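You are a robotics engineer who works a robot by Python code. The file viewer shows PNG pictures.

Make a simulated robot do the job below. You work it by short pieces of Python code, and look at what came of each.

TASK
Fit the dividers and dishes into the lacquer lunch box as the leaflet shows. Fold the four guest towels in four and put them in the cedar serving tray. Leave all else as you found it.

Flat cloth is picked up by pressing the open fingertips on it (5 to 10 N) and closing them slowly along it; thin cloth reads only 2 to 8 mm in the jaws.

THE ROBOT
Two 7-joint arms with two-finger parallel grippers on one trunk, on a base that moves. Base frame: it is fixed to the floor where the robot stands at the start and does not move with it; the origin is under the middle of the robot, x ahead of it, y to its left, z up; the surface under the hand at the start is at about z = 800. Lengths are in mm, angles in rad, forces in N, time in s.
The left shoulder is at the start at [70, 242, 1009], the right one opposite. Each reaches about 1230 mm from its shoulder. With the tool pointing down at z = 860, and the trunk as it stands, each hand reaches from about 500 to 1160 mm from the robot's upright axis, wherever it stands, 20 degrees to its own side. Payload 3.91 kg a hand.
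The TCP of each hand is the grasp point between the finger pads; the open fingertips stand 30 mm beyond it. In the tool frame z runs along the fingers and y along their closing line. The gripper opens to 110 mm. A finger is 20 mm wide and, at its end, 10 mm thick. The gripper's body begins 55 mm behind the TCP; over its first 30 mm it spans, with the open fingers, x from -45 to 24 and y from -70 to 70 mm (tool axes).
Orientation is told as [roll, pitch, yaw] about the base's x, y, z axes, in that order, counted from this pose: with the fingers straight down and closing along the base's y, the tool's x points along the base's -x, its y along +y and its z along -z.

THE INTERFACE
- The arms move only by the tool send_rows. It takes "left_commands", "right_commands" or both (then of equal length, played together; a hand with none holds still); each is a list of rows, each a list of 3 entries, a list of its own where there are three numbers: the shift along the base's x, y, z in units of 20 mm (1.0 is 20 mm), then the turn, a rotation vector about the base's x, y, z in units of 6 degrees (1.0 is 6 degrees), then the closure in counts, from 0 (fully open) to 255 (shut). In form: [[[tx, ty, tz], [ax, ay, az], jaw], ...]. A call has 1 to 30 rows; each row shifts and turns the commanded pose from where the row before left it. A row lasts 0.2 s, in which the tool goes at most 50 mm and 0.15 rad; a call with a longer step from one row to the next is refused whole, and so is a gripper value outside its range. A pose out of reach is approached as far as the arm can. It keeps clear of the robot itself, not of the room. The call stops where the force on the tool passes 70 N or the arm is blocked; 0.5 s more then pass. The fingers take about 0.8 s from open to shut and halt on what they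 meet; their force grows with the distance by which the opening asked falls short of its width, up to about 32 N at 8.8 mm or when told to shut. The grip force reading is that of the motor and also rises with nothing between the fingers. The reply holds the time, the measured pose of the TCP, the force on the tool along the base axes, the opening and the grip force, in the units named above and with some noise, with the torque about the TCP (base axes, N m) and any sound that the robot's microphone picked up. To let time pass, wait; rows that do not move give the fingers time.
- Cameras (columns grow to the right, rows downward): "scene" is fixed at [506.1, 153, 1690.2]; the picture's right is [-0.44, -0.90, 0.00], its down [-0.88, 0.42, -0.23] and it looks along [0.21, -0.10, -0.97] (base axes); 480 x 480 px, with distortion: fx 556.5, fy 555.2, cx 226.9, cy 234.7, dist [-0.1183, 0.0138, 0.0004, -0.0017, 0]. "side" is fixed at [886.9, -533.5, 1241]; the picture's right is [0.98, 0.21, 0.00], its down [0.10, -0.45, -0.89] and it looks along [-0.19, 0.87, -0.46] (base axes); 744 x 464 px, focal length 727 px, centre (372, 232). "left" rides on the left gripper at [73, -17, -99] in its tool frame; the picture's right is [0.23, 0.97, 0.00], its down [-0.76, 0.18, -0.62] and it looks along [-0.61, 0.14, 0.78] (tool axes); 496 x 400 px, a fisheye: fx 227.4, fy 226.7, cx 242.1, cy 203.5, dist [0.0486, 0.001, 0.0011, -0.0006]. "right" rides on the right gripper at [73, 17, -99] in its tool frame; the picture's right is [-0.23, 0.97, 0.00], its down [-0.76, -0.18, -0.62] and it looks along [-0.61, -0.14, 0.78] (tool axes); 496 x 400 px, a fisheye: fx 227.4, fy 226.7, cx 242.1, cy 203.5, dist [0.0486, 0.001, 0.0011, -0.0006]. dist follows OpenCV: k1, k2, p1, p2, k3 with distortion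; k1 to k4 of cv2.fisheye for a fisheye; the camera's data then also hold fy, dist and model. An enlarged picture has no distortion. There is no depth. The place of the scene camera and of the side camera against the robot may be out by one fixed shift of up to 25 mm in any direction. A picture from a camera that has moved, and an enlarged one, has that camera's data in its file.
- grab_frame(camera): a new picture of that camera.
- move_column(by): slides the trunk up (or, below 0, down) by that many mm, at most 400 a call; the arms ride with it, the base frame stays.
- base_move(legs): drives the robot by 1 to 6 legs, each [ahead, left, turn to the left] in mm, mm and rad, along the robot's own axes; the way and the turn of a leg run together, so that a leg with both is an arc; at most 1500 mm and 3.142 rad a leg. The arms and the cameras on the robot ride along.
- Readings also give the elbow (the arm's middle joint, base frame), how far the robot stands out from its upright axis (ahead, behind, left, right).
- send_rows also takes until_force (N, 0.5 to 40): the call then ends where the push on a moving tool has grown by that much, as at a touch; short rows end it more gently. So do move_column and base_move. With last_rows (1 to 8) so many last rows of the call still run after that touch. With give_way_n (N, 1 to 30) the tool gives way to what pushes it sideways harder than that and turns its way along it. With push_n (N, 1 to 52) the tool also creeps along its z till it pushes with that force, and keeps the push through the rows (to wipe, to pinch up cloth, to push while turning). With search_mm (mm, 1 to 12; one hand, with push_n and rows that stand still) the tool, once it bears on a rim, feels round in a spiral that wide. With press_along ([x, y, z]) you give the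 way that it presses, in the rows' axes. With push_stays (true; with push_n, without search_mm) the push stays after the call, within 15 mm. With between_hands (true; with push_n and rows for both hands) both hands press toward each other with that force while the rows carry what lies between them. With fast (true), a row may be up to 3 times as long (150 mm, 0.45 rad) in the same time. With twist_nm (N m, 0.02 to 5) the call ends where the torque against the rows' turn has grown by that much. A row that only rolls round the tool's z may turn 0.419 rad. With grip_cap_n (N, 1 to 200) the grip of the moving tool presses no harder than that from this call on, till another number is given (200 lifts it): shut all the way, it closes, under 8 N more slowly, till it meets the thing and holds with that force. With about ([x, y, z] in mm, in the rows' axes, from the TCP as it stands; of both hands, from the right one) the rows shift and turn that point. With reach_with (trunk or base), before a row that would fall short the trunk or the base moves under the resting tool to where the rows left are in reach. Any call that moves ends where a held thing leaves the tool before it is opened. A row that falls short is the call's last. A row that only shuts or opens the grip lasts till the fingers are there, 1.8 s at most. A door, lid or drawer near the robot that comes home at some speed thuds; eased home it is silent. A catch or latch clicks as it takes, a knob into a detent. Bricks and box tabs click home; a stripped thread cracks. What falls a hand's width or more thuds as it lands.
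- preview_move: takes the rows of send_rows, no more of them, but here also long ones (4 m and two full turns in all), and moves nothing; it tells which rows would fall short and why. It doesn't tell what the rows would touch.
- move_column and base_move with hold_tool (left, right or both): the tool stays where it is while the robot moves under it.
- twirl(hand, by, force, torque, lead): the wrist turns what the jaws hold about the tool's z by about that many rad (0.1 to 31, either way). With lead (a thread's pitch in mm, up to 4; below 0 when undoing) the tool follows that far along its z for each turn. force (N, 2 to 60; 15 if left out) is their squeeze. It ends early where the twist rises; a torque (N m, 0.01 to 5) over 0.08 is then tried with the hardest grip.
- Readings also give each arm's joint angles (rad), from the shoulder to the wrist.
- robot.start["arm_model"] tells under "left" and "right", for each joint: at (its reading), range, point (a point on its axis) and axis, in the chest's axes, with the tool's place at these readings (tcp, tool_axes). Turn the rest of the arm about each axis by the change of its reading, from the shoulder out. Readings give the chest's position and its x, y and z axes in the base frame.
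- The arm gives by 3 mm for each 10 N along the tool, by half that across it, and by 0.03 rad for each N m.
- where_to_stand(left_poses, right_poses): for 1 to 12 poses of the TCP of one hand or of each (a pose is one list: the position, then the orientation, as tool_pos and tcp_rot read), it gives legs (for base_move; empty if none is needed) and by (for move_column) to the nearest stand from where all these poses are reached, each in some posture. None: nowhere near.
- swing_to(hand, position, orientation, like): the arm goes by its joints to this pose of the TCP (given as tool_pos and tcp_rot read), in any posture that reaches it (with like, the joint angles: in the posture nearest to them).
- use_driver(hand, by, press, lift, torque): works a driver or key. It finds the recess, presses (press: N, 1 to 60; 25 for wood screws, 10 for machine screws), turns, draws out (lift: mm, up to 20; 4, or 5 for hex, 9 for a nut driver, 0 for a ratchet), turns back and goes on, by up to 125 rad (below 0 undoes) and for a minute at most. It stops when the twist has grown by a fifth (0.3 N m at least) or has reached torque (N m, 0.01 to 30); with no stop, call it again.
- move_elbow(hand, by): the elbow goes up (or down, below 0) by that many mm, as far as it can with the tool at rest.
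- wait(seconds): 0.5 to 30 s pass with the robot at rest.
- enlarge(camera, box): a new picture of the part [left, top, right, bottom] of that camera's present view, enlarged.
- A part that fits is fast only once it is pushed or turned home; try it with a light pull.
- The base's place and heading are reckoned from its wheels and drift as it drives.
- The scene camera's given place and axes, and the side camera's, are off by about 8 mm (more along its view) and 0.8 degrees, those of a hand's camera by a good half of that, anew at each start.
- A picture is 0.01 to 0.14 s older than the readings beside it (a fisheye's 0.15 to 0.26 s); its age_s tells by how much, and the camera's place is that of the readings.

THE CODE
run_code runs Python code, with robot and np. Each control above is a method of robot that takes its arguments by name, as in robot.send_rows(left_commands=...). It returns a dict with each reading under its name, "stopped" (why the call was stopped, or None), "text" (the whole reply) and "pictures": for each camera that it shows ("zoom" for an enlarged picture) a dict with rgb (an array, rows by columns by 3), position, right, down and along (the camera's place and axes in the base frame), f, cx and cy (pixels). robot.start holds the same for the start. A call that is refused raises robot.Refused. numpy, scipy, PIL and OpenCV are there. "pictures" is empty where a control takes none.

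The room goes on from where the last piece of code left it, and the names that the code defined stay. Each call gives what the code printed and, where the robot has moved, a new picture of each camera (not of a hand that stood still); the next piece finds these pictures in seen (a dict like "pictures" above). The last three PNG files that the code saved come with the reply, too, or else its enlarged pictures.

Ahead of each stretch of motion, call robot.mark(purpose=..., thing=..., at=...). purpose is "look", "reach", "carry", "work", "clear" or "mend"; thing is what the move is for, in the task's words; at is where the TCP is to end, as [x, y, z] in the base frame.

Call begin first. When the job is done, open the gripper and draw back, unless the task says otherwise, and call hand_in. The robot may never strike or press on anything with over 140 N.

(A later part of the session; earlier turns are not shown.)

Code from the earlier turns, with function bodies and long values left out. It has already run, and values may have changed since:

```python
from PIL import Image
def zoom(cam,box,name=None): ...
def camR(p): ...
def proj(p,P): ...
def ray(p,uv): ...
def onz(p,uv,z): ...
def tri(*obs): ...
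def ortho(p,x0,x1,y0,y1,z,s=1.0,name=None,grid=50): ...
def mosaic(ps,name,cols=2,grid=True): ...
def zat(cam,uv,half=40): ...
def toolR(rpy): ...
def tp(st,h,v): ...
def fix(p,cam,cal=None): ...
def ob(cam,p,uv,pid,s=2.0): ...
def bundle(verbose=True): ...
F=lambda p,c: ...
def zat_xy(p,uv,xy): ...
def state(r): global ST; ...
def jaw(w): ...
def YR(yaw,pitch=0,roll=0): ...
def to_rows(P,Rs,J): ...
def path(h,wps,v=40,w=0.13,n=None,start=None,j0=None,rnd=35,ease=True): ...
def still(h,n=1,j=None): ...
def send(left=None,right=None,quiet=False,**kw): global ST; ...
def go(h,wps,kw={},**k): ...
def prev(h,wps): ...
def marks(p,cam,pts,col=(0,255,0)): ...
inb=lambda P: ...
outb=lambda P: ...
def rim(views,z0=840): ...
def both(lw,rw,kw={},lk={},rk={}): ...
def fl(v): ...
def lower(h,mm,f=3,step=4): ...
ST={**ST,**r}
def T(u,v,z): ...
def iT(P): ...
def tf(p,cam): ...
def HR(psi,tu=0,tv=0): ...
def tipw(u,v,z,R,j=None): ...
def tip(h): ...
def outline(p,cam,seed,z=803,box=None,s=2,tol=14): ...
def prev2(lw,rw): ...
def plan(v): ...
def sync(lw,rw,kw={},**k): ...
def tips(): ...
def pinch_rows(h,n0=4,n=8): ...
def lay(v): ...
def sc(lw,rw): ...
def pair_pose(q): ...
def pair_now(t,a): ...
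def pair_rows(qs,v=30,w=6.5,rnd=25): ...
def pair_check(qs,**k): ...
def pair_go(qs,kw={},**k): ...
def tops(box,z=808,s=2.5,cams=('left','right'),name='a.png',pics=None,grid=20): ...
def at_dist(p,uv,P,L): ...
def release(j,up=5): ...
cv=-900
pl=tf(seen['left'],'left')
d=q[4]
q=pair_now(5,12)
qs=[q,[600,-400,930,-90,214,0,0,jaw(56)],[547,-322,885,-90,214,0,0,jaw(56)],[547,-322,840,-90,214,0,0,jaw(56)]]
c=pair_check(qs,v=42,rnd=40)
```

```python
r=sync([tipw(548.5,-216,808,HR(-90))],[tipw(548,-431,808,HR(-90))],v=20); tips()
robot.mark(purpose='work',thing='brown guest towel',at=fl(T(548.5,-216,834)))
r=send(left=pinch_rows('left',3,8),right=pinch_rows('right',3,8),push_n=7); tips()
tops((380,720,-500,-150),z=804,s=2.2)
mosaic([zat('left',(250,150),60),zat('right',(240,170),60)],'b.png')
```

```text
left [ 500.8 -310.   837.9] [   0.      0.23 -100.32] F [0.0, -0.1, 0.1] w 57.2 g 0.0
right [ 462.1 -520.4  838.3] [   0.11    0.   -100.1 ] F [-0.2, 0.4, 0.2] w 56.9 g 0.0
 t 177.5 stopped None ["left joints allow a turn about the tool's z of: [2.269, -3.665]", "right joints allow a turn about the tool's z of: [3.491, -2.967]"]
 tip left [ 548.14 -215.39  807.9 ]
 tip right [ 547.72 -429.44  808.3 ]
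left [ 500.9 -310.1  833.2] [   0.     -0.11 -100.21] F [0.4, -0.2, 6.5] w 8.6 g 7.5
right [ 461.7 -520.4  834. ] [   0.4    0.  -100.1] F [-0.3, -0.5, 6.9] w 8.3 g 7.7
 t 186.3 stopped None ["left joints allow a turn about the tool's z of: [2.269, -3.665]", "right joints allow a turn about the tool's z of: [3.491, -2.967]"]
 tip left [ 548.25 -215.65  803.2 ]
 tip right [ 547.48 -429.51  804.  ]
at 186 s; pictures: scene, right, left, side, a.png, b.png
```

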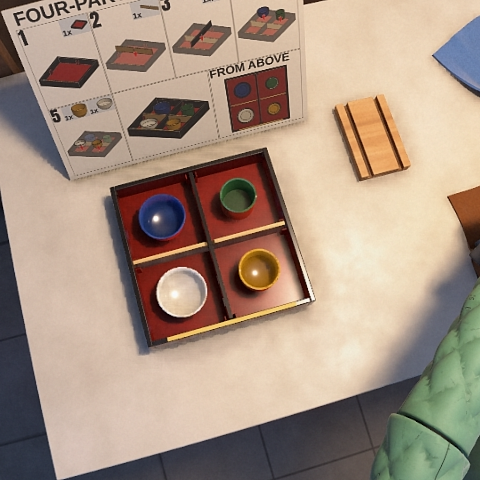

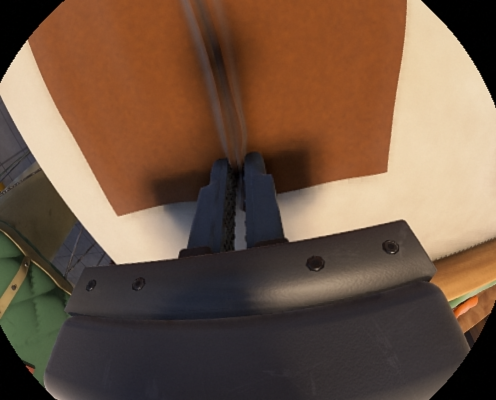

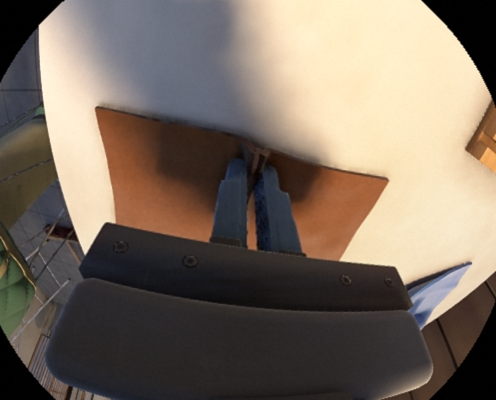

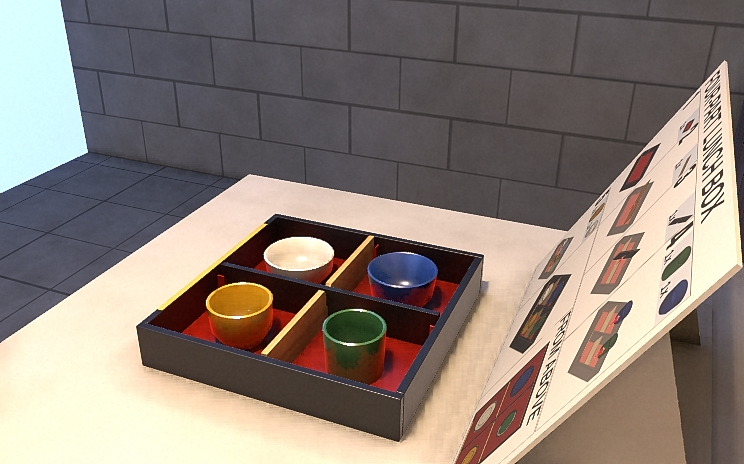

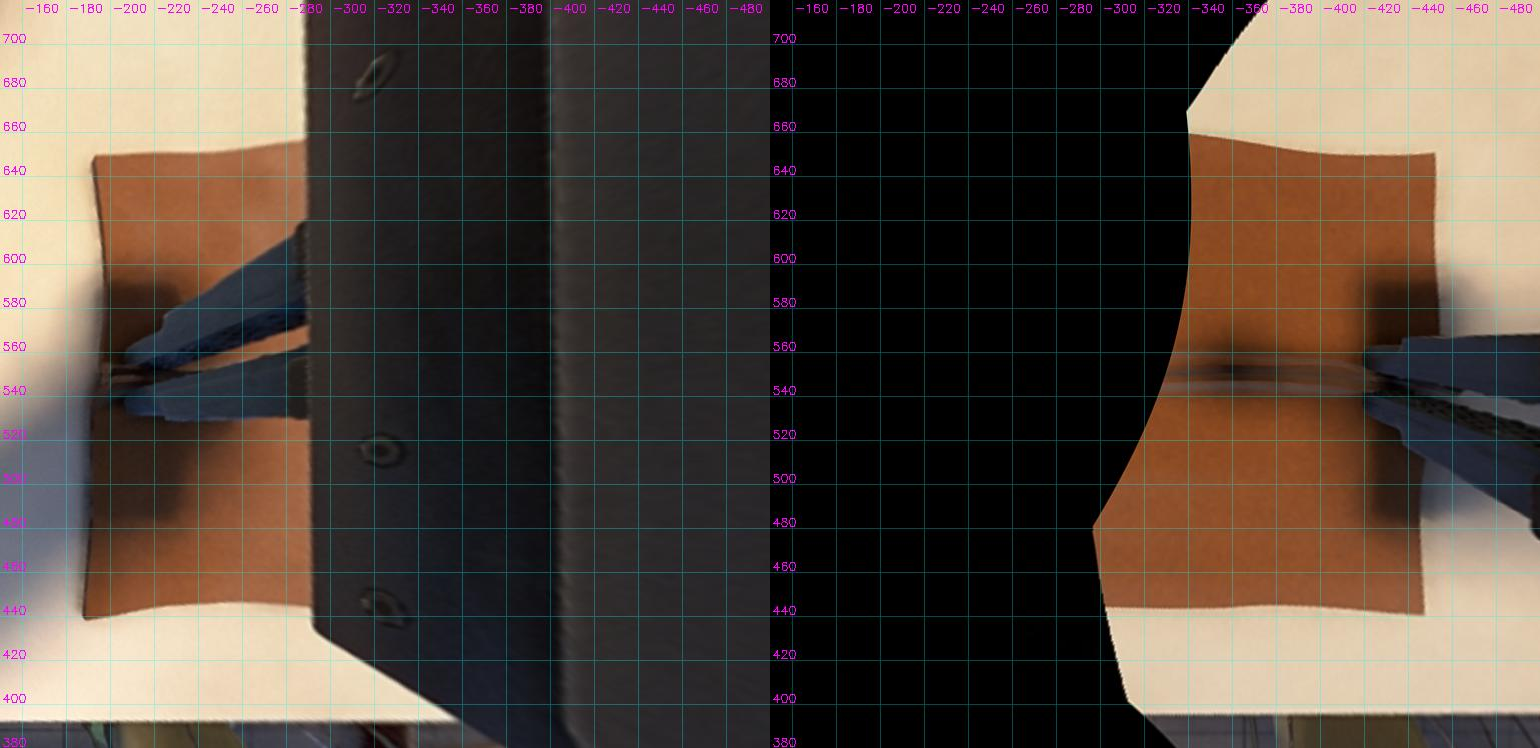

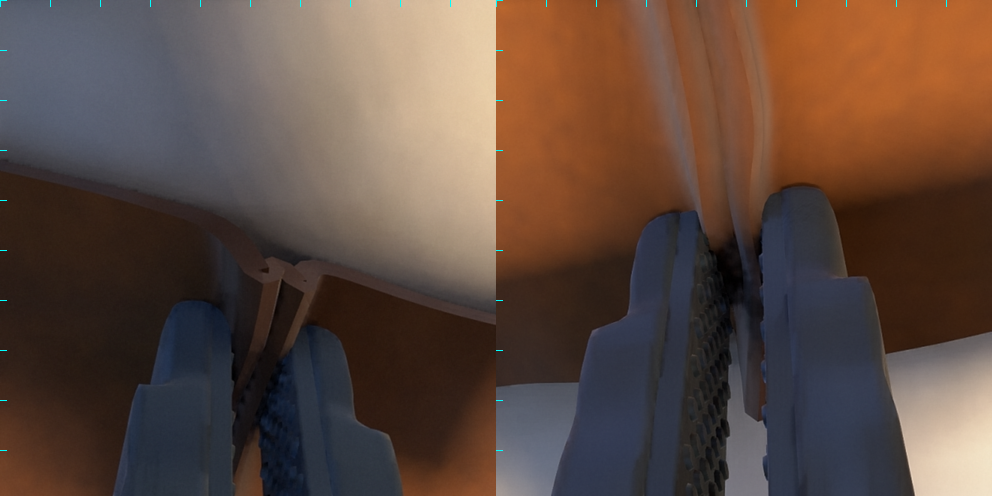

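```python
def fold1(q):
    d=q[4]; cv=q[1]
    r=pair_go([q,[q[0],cv,835,q[3],d,0,0,255],[q[0]+12,cv,900,-90,d,0,0,255],[608,cv,928,-90,d,0,0,255]],v=17,rnd=30)
    Zm=[zat('left',(250,130),70),zat('right',(240,130),90)]
    assert ST['left_width']>2 and ST['right_width']>2
    q=pair_now(0,0)
    r=pair_go([q,[598,cv,908,-90,d,0,3,255],[510,cv,826,-90,d,0,20,255],[485,cv,813,-90,d,0,22,255]],v=15,rnd=20)
    Zm+=[zat('left',(300,150),70),zat('right',(290,110),90)]
    mosaic(Zm,'a.png')
q=pair_now(0,0)
robot.mark(purpose='work',thing='brown guest towel',at=fl(pair_pose([485,q[1],813,-90,q[4],0,22])['left'][0]))
fold1(q)
q=pair_now(0,22); cv=-323
for tv in [-735,-900]:
    qs=[q,[q[0]-22,q[1],865,-90,214,0,20,jaw(36)],[524,cv,890,0,84,10,0,jaw(56)],[524,cv,805,0,84,10,0,255],[535,cv-20,940,-8,84,10,0,255],[620,tv,940,-90,84,10,0,255],[720,tv,938,-90,84,10,-15,255],[815,tv,885,-90,84,10,-25,255],[845,tv,826,-90,84,10,-25,255]]
    print(tv,pair_check(qs))
```

```text
left [ 559.  -320.6  954.6] [  -0.23   -0.11 -100.21] F [0.0, -0.5, -0.4] w 8.6 g 6.8
right [ 521.3 -531.6  955.2] [  -0.29    0.11 -100.21] F [-0.1, 1.2, -0.2] w 8.3 g 7.1
 t 189.0 stopped None ["left joints allow a turn about the tool's z of: [2.269, -3.665]", "right joints allow a turn about the tool's z of: [3.84, -2.793]"]
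 tip left [ 607.18 -215.6   924.6 ]
 tip right [ 607.76 -429.82  925.2 ]
left [ 428.  -297.2  841. ] [  22.12    0.11 -100.21] F [-0.1, 0.1, 0.0] w 8.3 g 7.1
right [ 389.4 -507.4  840. ] [  21.89   -0.29 -100.67] F [0.4, 1.0, 0.6] w 7.9 g 6.1
 t 192.9 stopped None ["left joints allow a turn about the tool's z of: [2.443, -3.491]", "right joints allow a turn about the tool's z of: [2.443, -3.316]"]
 tip left [ 485.52 -215.86  813.21]
 tip right [ 484.99 -429.85  812.16]
-735 (49, 'every row is in reach')
-900 (55, 'every row is in reach')
at 193 s; pictures: scene, right, left, side, a.png
```

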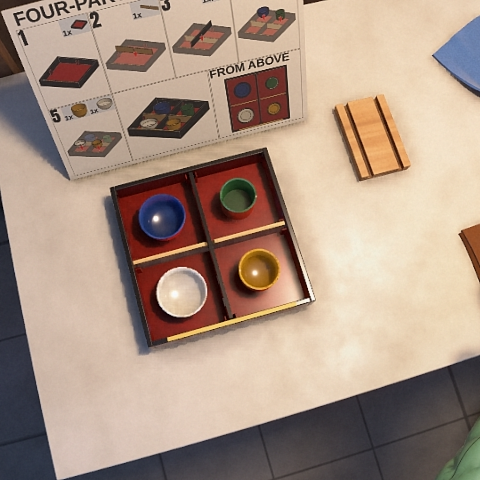

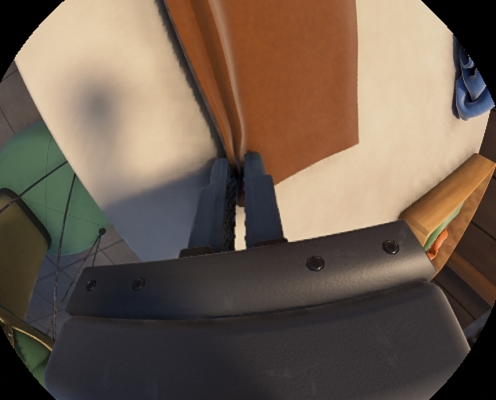

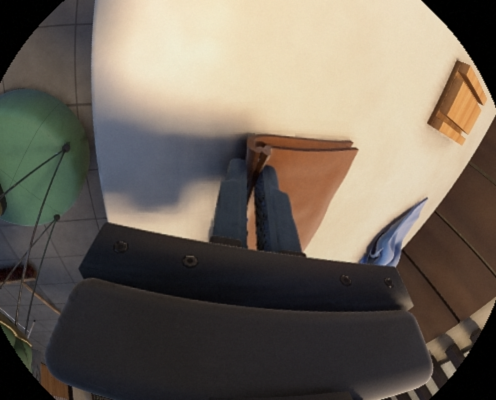

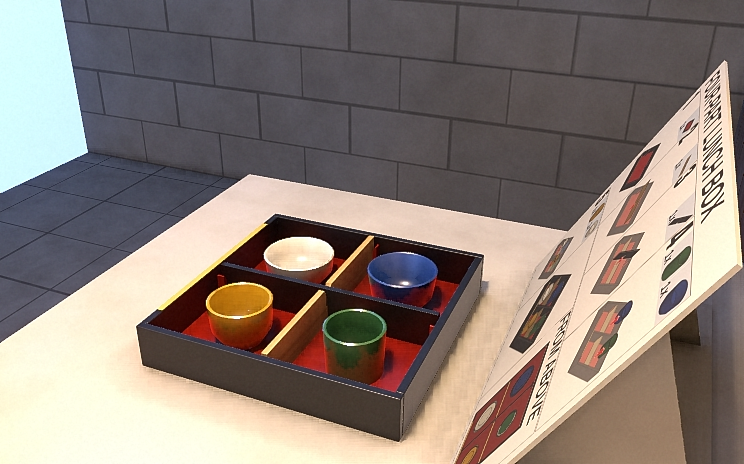

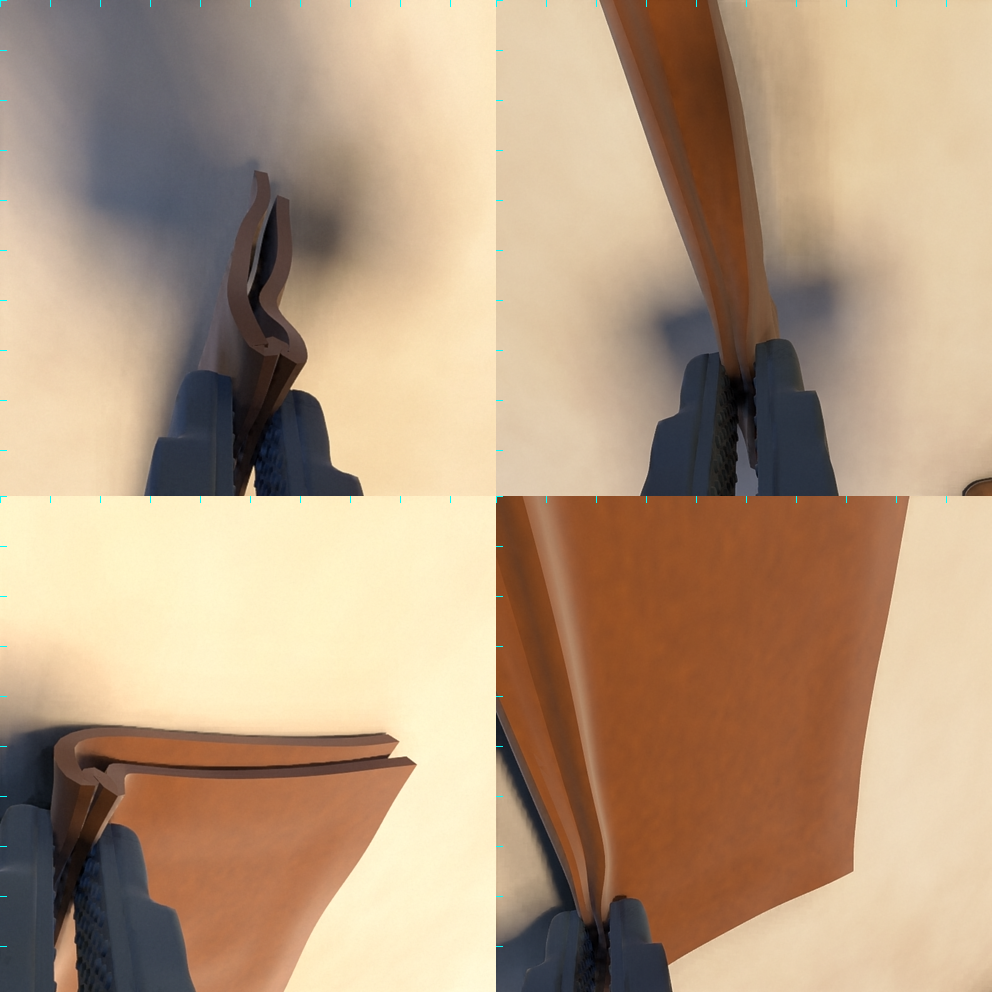

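```python
robot.mark(purpose='clear',thing='brown guest towel',at=fl(pair_pose([462,cv,865,-90,214,0,20])['left'][0]))
send(left=still('left',1,jaw(40)),right=still('right',1,jaw(40)),quiet=True)
q=pair_now(0,22)
qs=[q,[q[0]-24,q[1],865,-90,214,0,20,jaw(40)],[527,-327,880,0,88,10,0,jaw(56)]]
robot.mark(purpose='reach',thing='brown guest towel',at=fl(pair_pose([527,-327,807,0,88,10,0])['left'][0]))
r=pair_go(qs)
tops((430,650,-500,-150),s=3)
```

```text
left [ 411.3 -406.9  909. ] [ -0.11  -9.8  -10.2 ] F [-0.1, 0.1, -0.2] w 55.4 g 0.0
right [ 508.4 -425.   909.5] [  0.    10.31 -10.2 ] F [-0.4, 0.3, 0.0] w 55.8 g 0.0
 t 197.8 stopped None ["left joints allow a turn about the tool's z of: [4.189, -1.745]", "right joints allow a turn about the tool's z of: [4.014, -1.396]"]
 tip left [ 482.5  -326.9   879.44]
 tip right [ 570.8  -327.31  879.98]
at 198 s; pictures: scene, right, left, side, a.png
```

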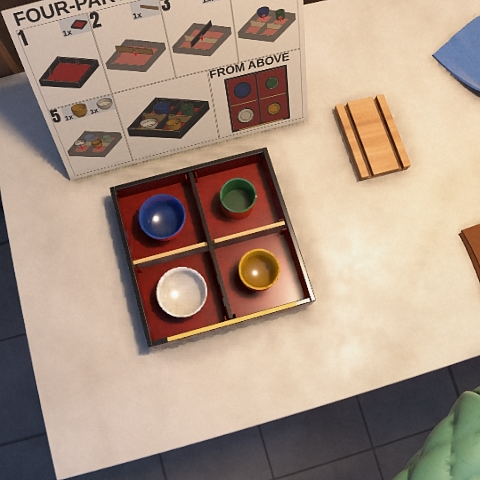

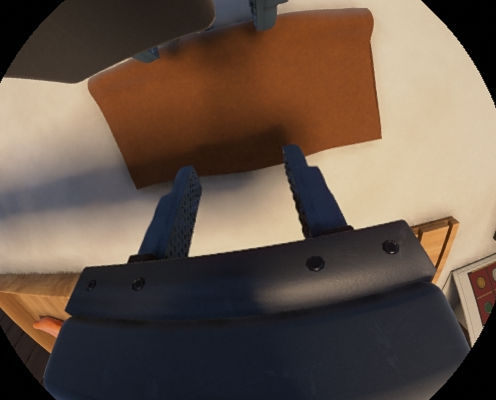

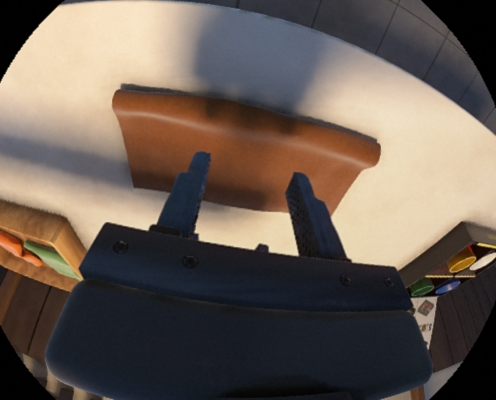

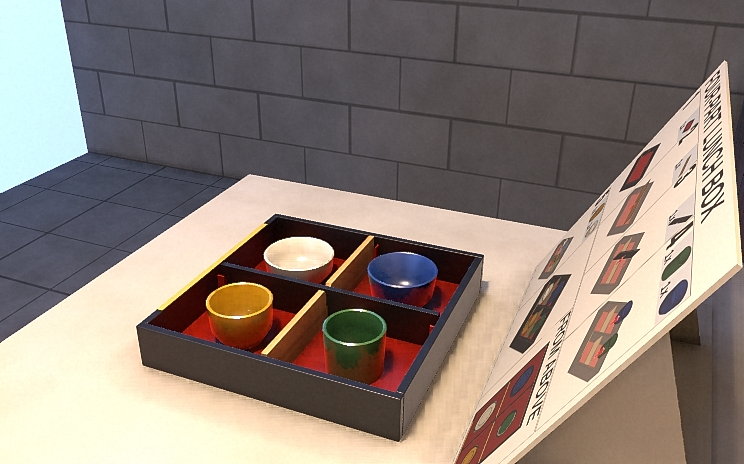

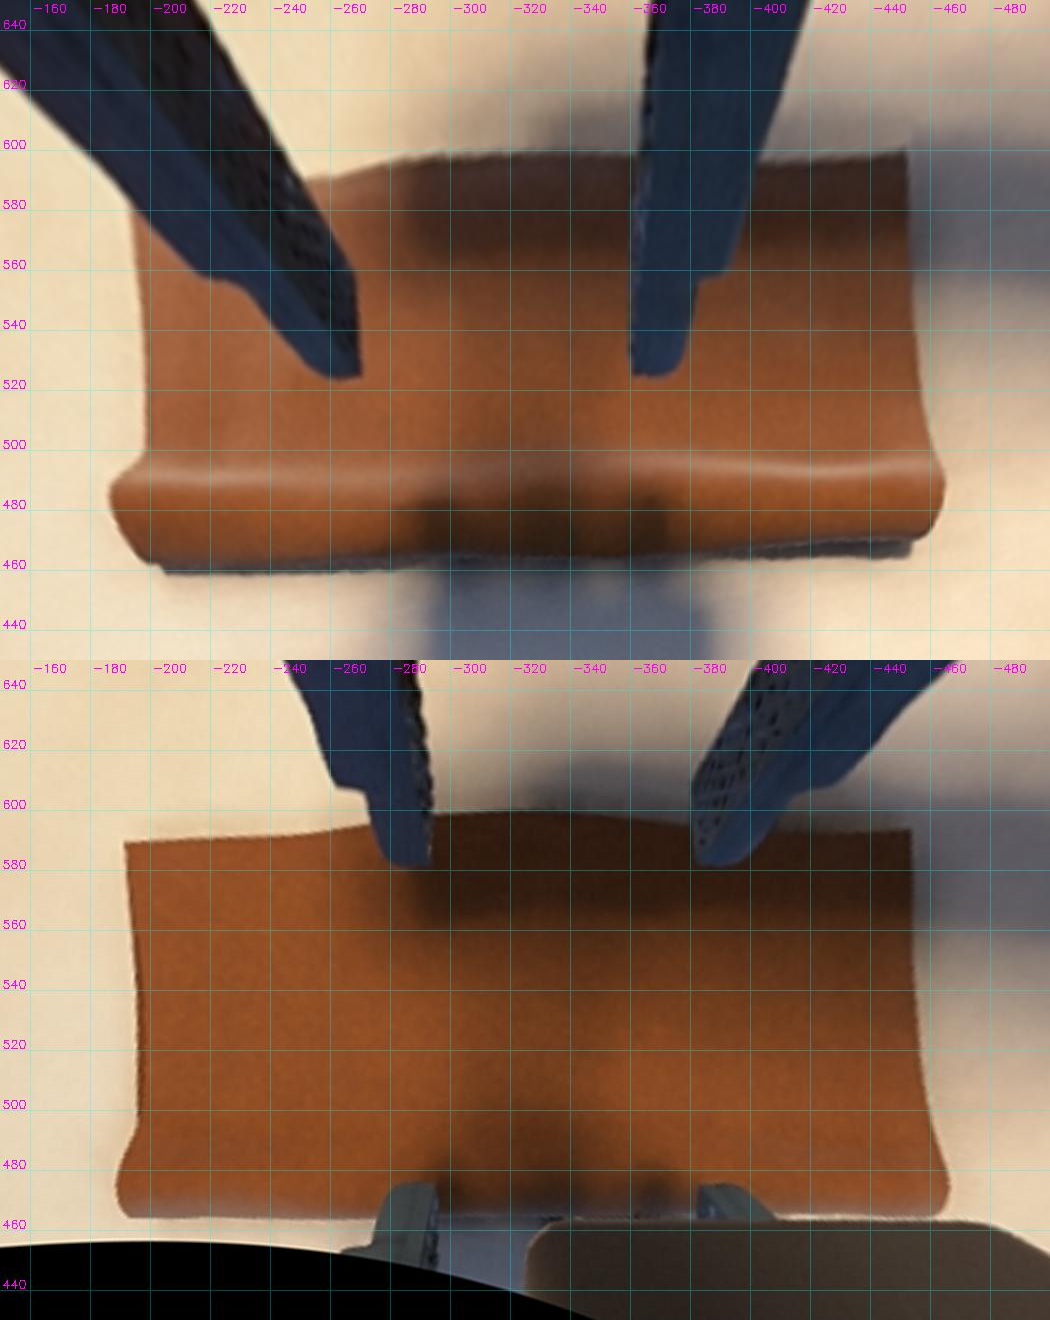

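```python
q=pair_now(10,0); q2=[524.5,-332,816,2,84,10,0,jaw(56)]
r=pair_go([q,q2],v=25)
robot.mark(purpose='work',thing='brown guest towel',at=fl(pair_pose(q2)['left'][0]-[0,0,8]))
r=send(left=pinch_rows('left',3,8),right=pinch_rows('right',3,8),push_n=7); tips()
tops((430,650,-500,-150),s=3)
mosaic([zat('left',(250,150),70),zat('right',(240,150),70)],'b.png')
```

```text
left [ 410.3 -413.7  845.7] [ 0.23 -9.91 -8.48] F [0.1, 0.4, 0.2] w 55.4 g 0.0
right [ 503.3 -426.9  845.2] [ 0.11  9.91 -8.42] F [-0.4, 0.4, 0.1] w 55.8 g 0.1
 t 199.1 stopped None ["left joints allow a turn about the tool's z of: [4.189, -1.571]", "right joints allow a turn about the tool's z of: [4.189, -1.222]"]
 tip left [ 482.78 -333.43  816.15]
 tip right [ 566.33 -330.19  815.65]
left [ 412.5 -413.9  836.8] [  0.   -10.31  -8.42] F [1.2, 0.3, 7.8] w 9.0 g 31.7
right [ 501.6 -426.5  837.8] [ 0.    9.8  -8.08] F [-2.5, 1.3, 7.6] w 9.4 g 32.0
 t 202.1 stopped None ["left joints allow a turn about the tool's z of: [4.189, -1.571]", "right joints allow a turn about the tool's z of: [4.189, -1.222]"]
 tip left [ 485.2  -333.34  807.28]
 tip right [ 564.64 -330.19  808.24]
at 202 s; pictures: scene, right, left, side, a.png, b.png
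```

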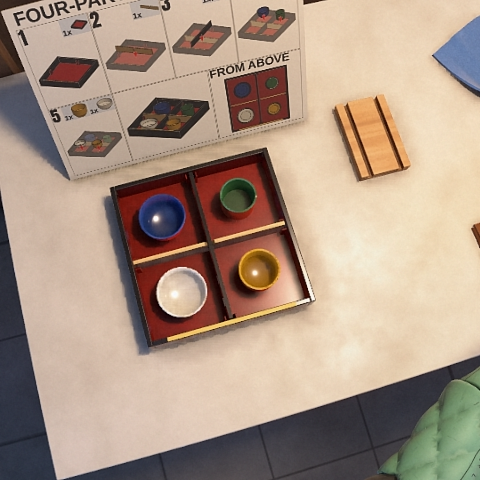

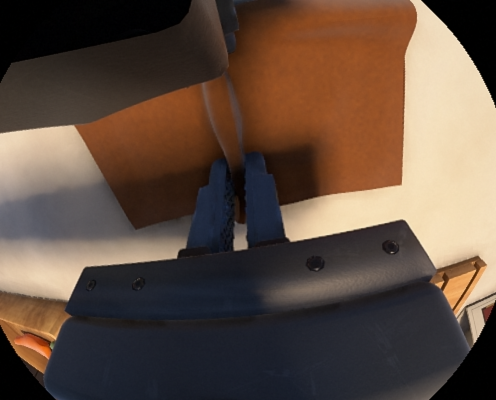

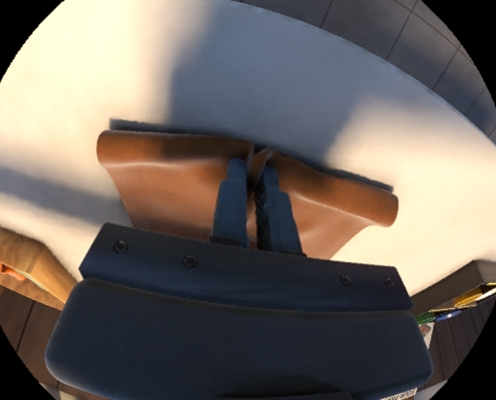

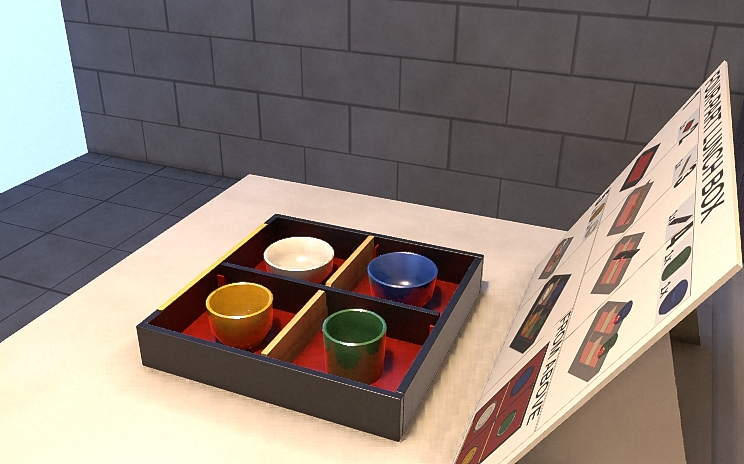

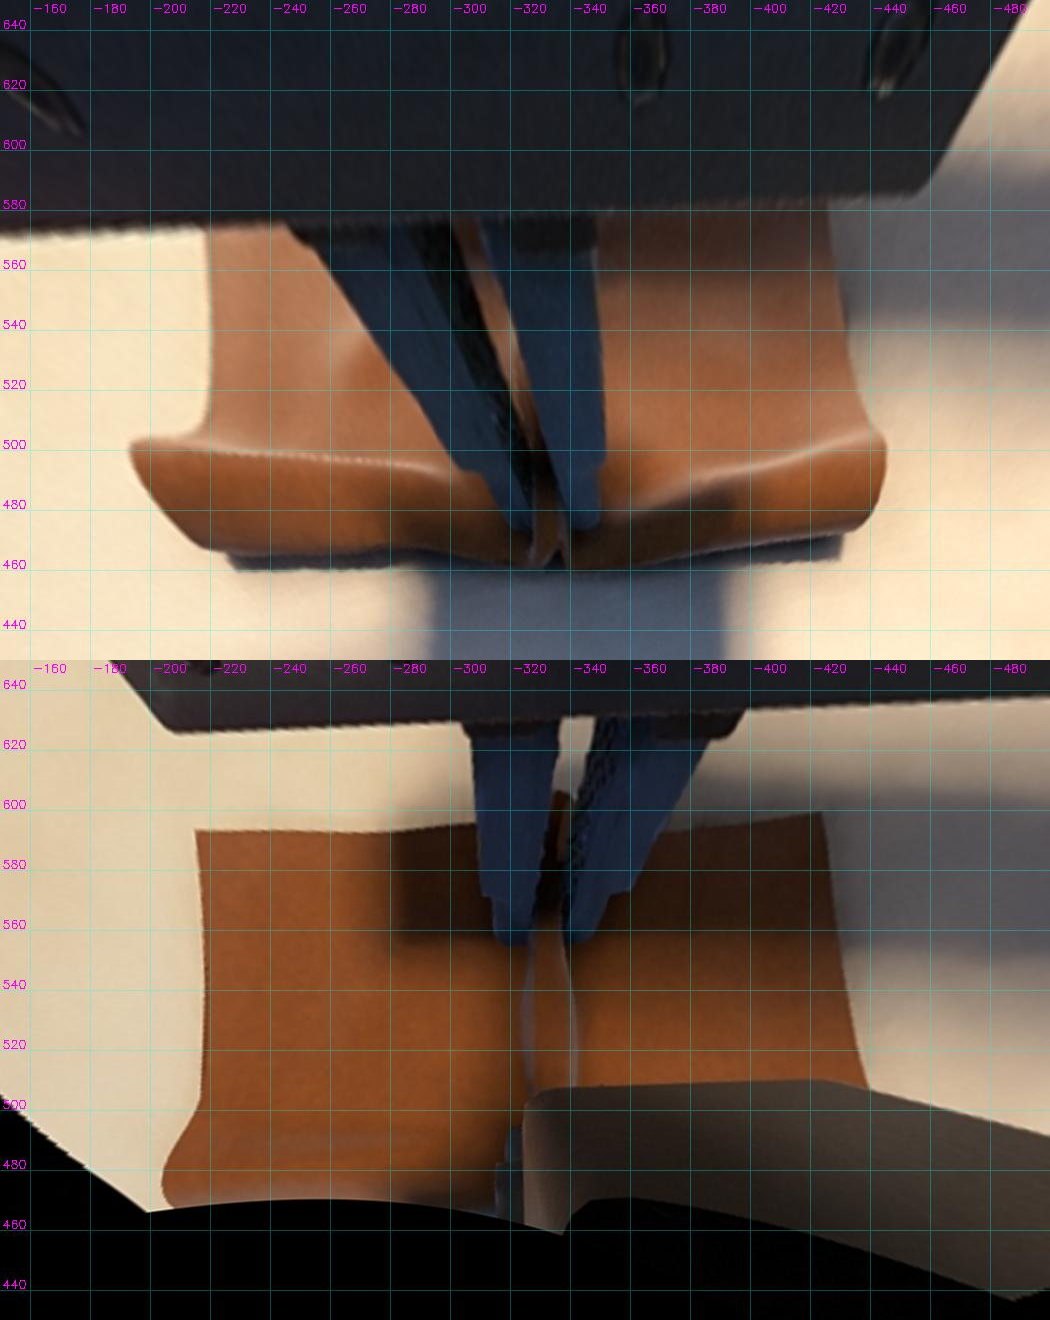

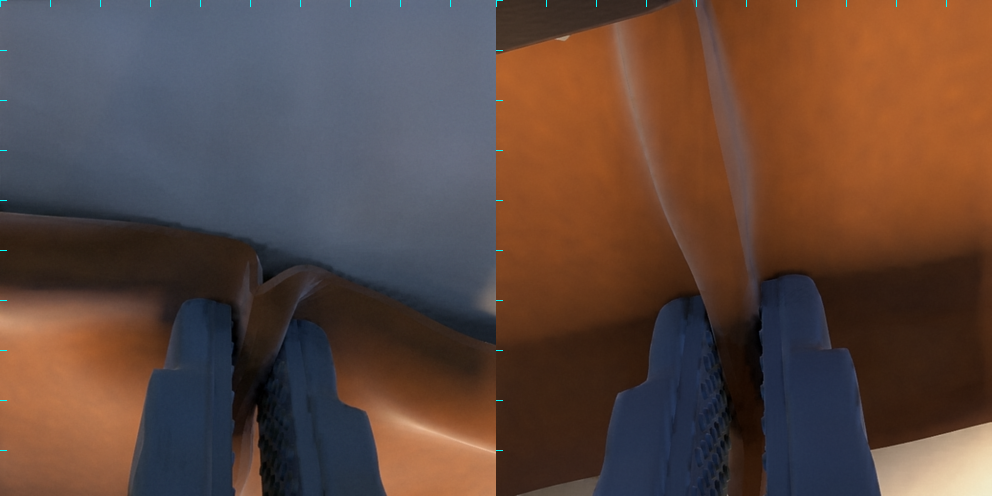

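```python
q=pair_now(10,0); d=q[4]; cv=-903
qs=[q,[q[0],q[1],850,q[3],d,10,0,255],[530,-350,940,-8,d,10,0,255],[600,cv+30,940,-90,d,10,-5,255],[650,cv,932,-90,d,10,-12,255]]
c=pair_check(qs,v=35,rnd=35); print(c); assert 'every row' in c[1]
robot.mark(purpose='carry',thing='brown guest towel',at=fl(pair_pose([845,cv,826,-90,d,10,-28])['left'][0]))
r=pair_go(qs,v=35,rnd=35)
Zn=[zat('left',(250,125),80),zat('right',(240,130),80)]
q=pair_now(10,-12)
qs=[q,[725,cv,928,-90,d,10,-22,255],[790,cv,900,-90,d,10,-28,255]]
c=pair_check(qs+[[845,cv,826,-90,d,10,-28,255]],v=15); print(c); assert 'every row' in c[1]
r=pair_go(qs,v=15)
mosaic(Zn+[zat('left',(210,125),80),zat('right',(200,130),80)],'a.png')
```

```text
(23, 'every row is in reach')
left [ 492.6 -961.4  957. ] [-11.8   -9.68 -98.32] F [-0.3, -1.4, 0.0] w 8.3 g 32.4
right [  477.5 -1050.5   957. ] [ -11.97    9.28 -102.39] F [-0.6, 1.4, -0.9] w 7.9 g 28.1
 t 207.9 stopped None ["left joints allow a turn about the tool's z of: [2.793, -3.665]", "right joints allow a turn about the tool's z of: [4.014, -2.094]"]
 tip left [ 650.52 -863.04  928.05]
 tip right [ 651.5  -943.3   928.04]
(19, 'left hand would fall short: row 17, 18 (row 17: joint 2 at its end (1 is at the shoulder); short by 7.0 mm and 0.0 rad; no clear posture reaches the last pose from here; it does with the base 100.0 mm ahead and 0.0 to the left; it does with the tool turned by [-0.349, -0.314, 0.227] rad about the base axes; with reach_with the robot looks for a place from which the rows are in reach)')
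Traceback (most recent call last):
  File "code72", line 10, in <module>
    c=pair_check(qs+[[845,cv,826,-90,d,10,-28,255]],v=15); print(c); assert 'every row' in c[1]
                                                                            ^^^^^^^^^^^^^^^^^^^
AssertionError
at 208 s; pictures: scene, right, left, side, 321_zoom.png, 322_zoom.png
```

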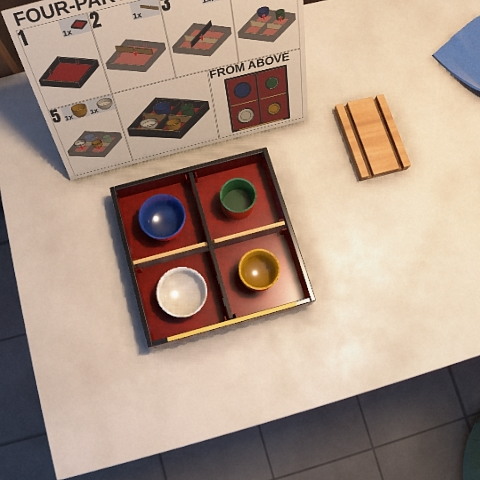

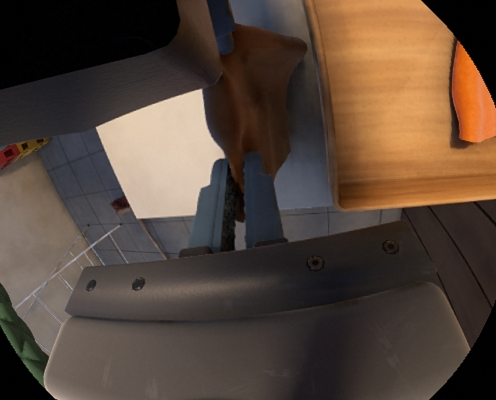

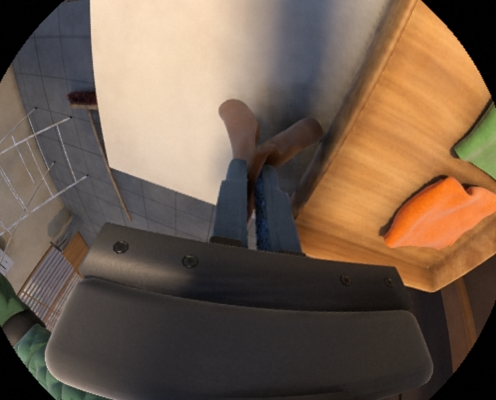

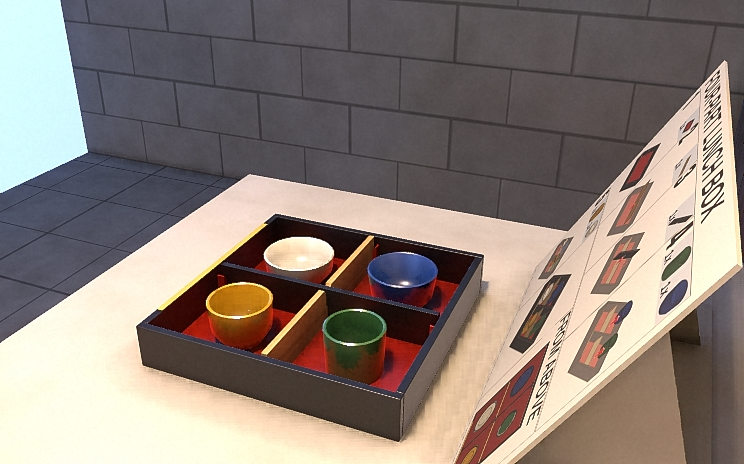

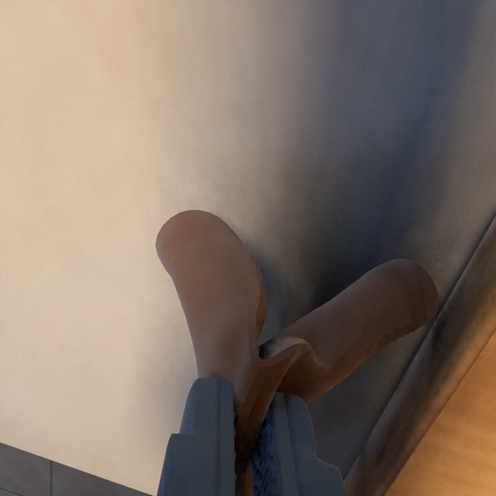

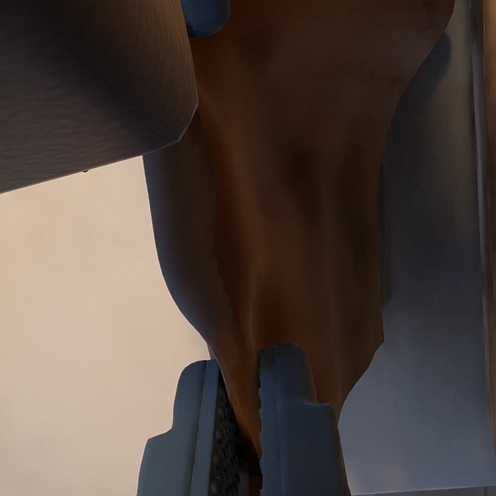

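```python
Image.fromarray(zat('right',(465,105),40)['rgb']).save('a.png')
for a in [-24,-21,-18]:
    print(a,pair_check([q,[725,cv,928,-90,d,10,-18,255],[790,cv,900,-90,d,10,a,255],[846,cv,826,-90,d,10,a,255],[870,cv,875,-90,d,10,a+4,255]],v=15))
```

```text
-24 (22, 'left hand would fall short: row 18, 20, 22 (row 18: joint 2 at its end (1 is at the shoulder); short by 5.0 mm and 0.0 rad; no clear posture reaches the last pose from here; it does with the base 100.0 mm ahead and 0.0 to the left; it does with the tool turned by [-0.384, -0.297, 0.192] rad about the base axes; with reach_with the robot looks for a place from which the rows are in reach)\nright hand would fall short: ')
-21 (22, "left hand would fall short: row 21 (row 21: the arm would meet the robot's body; short by 7.0 mm and 0.017 rad; the last pose is in reach with the trunk moved by 50.0 mm; with reach_with the robot looks for a place from which the rows are in reach)")
-18 (22, 'every row is in reach')
at 208 s; pictures: scene, side, a.png
```

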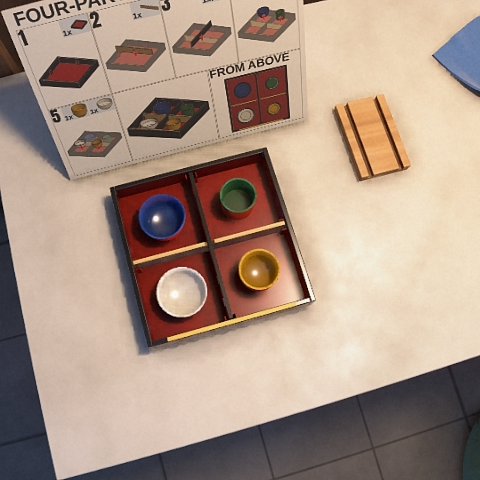

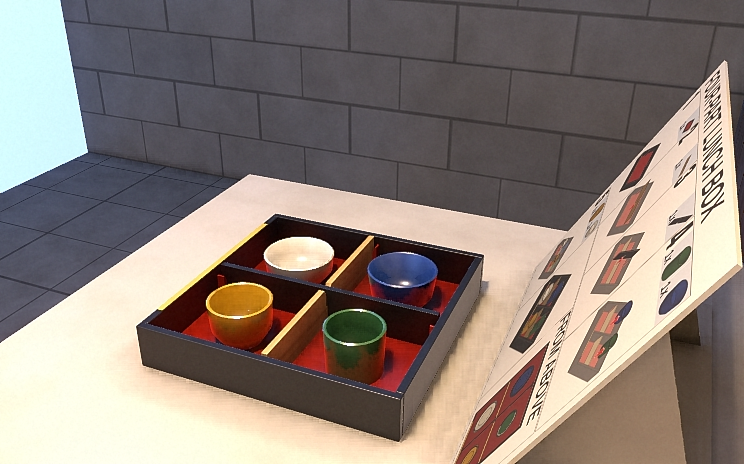

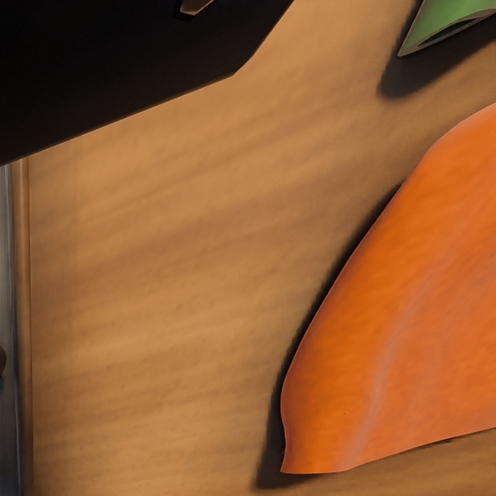

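```python
qs=[q,[725,cv,928,-90,d,10,-17,255],[800,cv,897,-90,d,10,-18,255]]
r=pair_go(qs,v=16)
mosaic([zat('left',(190,125),90),zat('right',(180,130),90)],'a.png')
```

```text
left [ 642.1 -988.8  926.2] [-17.99  -9.28 -97.4 ] F [-0.2, -1.1, 0.1] w 7.9 g 31.7
right [  625.3 -1077.7   926.4] [ -18.62    9.68 -103.88] F [-1.1, 0.9, -0.7] w 7.9 g 27.7
 t 211.9 stopped None ["left joints allow a turn about the tool's z of: [2.443, -3.665]", "right joints allow a turn about the tool's z of: [4.189, -1.92]"]
 tip left [ 799.45 -863.2   898.04]
 tip right [ 798.57 -943.23  898.38]
at 212 s; pictures: scene, right, left, side, a.png
```

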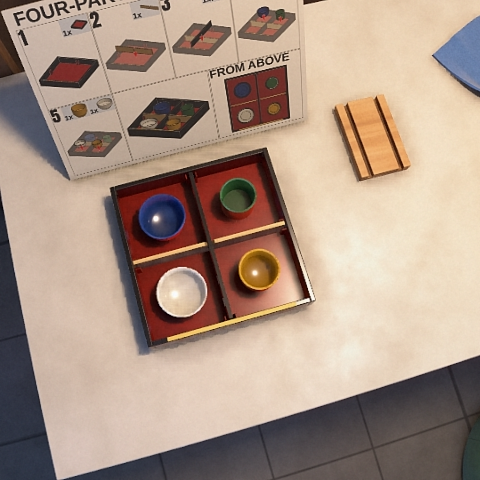

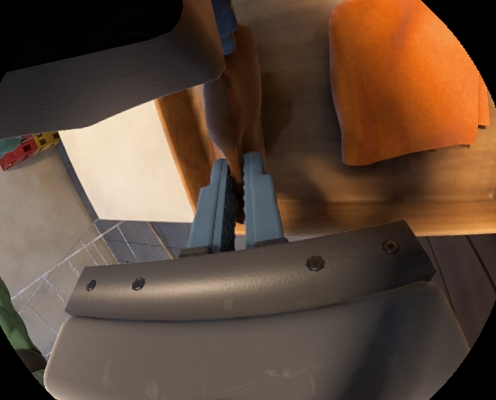

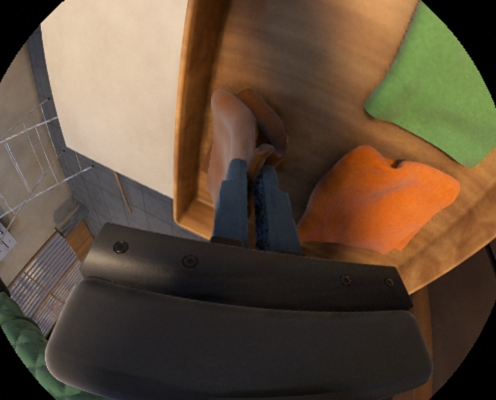

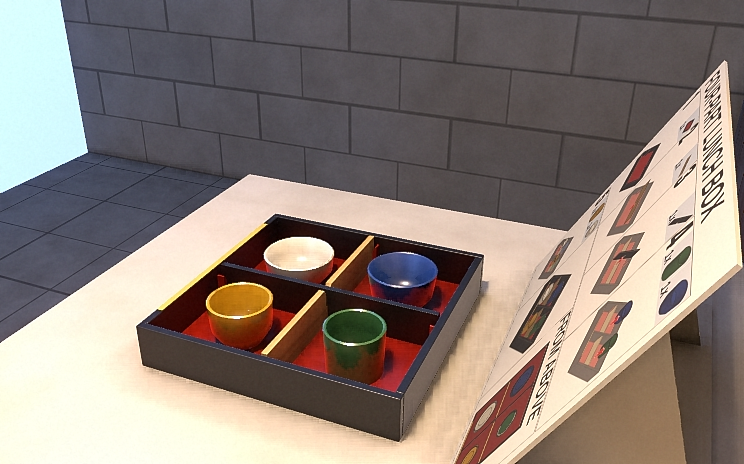

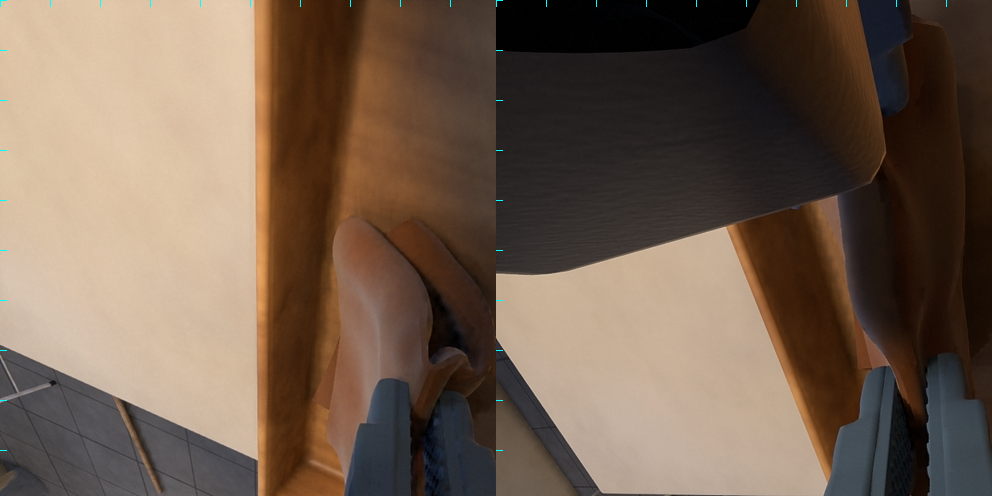

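```python
Zo=[zat('left',(370,200),80),zat('right',(390,100),80)]; mosaic(Zo,'b.png')
pl=tf(seen['left'],'left'); print(onz(pl,[(222,90),(248,90),(203,168)],812))
q=pair_now(10,-18)
r=pair_go([q,[833,cv,862,-90,d,10,-18,255],[846,cv,827,-90,d,10,-18,255]],v=13,rnd=14)
mosaic([zat('left',(170,125),90),zat('right',(170,130),90)],'a.png')
```

```text
[[ 734.33 -850.13  812.  ]
 [ 759.8  -841.49  812.  ]
 [ 727.33 -956.54  812.  ]]
left [ 689.3 -997.   856.3] [-18.79  -9.63 -96.72] F [0.5, -0.5, 4.0] w 8.3 g 32.1
right [  671.6 -1085.5   855.2] [ -17.99    9.8  -103.19] F [-0.9, 0.3, 0.3] w 7.9 g 27.8
 t 213.8 stopped None ["left joints allow a turn about the tool's z of: [2.094, -3.84]", "right joints allow a turn about the tool's z of: [4.363, -1.92]"]
 tip left [ 847.03 -863.11  828.3 ]
 tip right [ 845.77 -942.69  827.08]
at 214 s; pictures: scene, right, left, side, b.png, a.png
```

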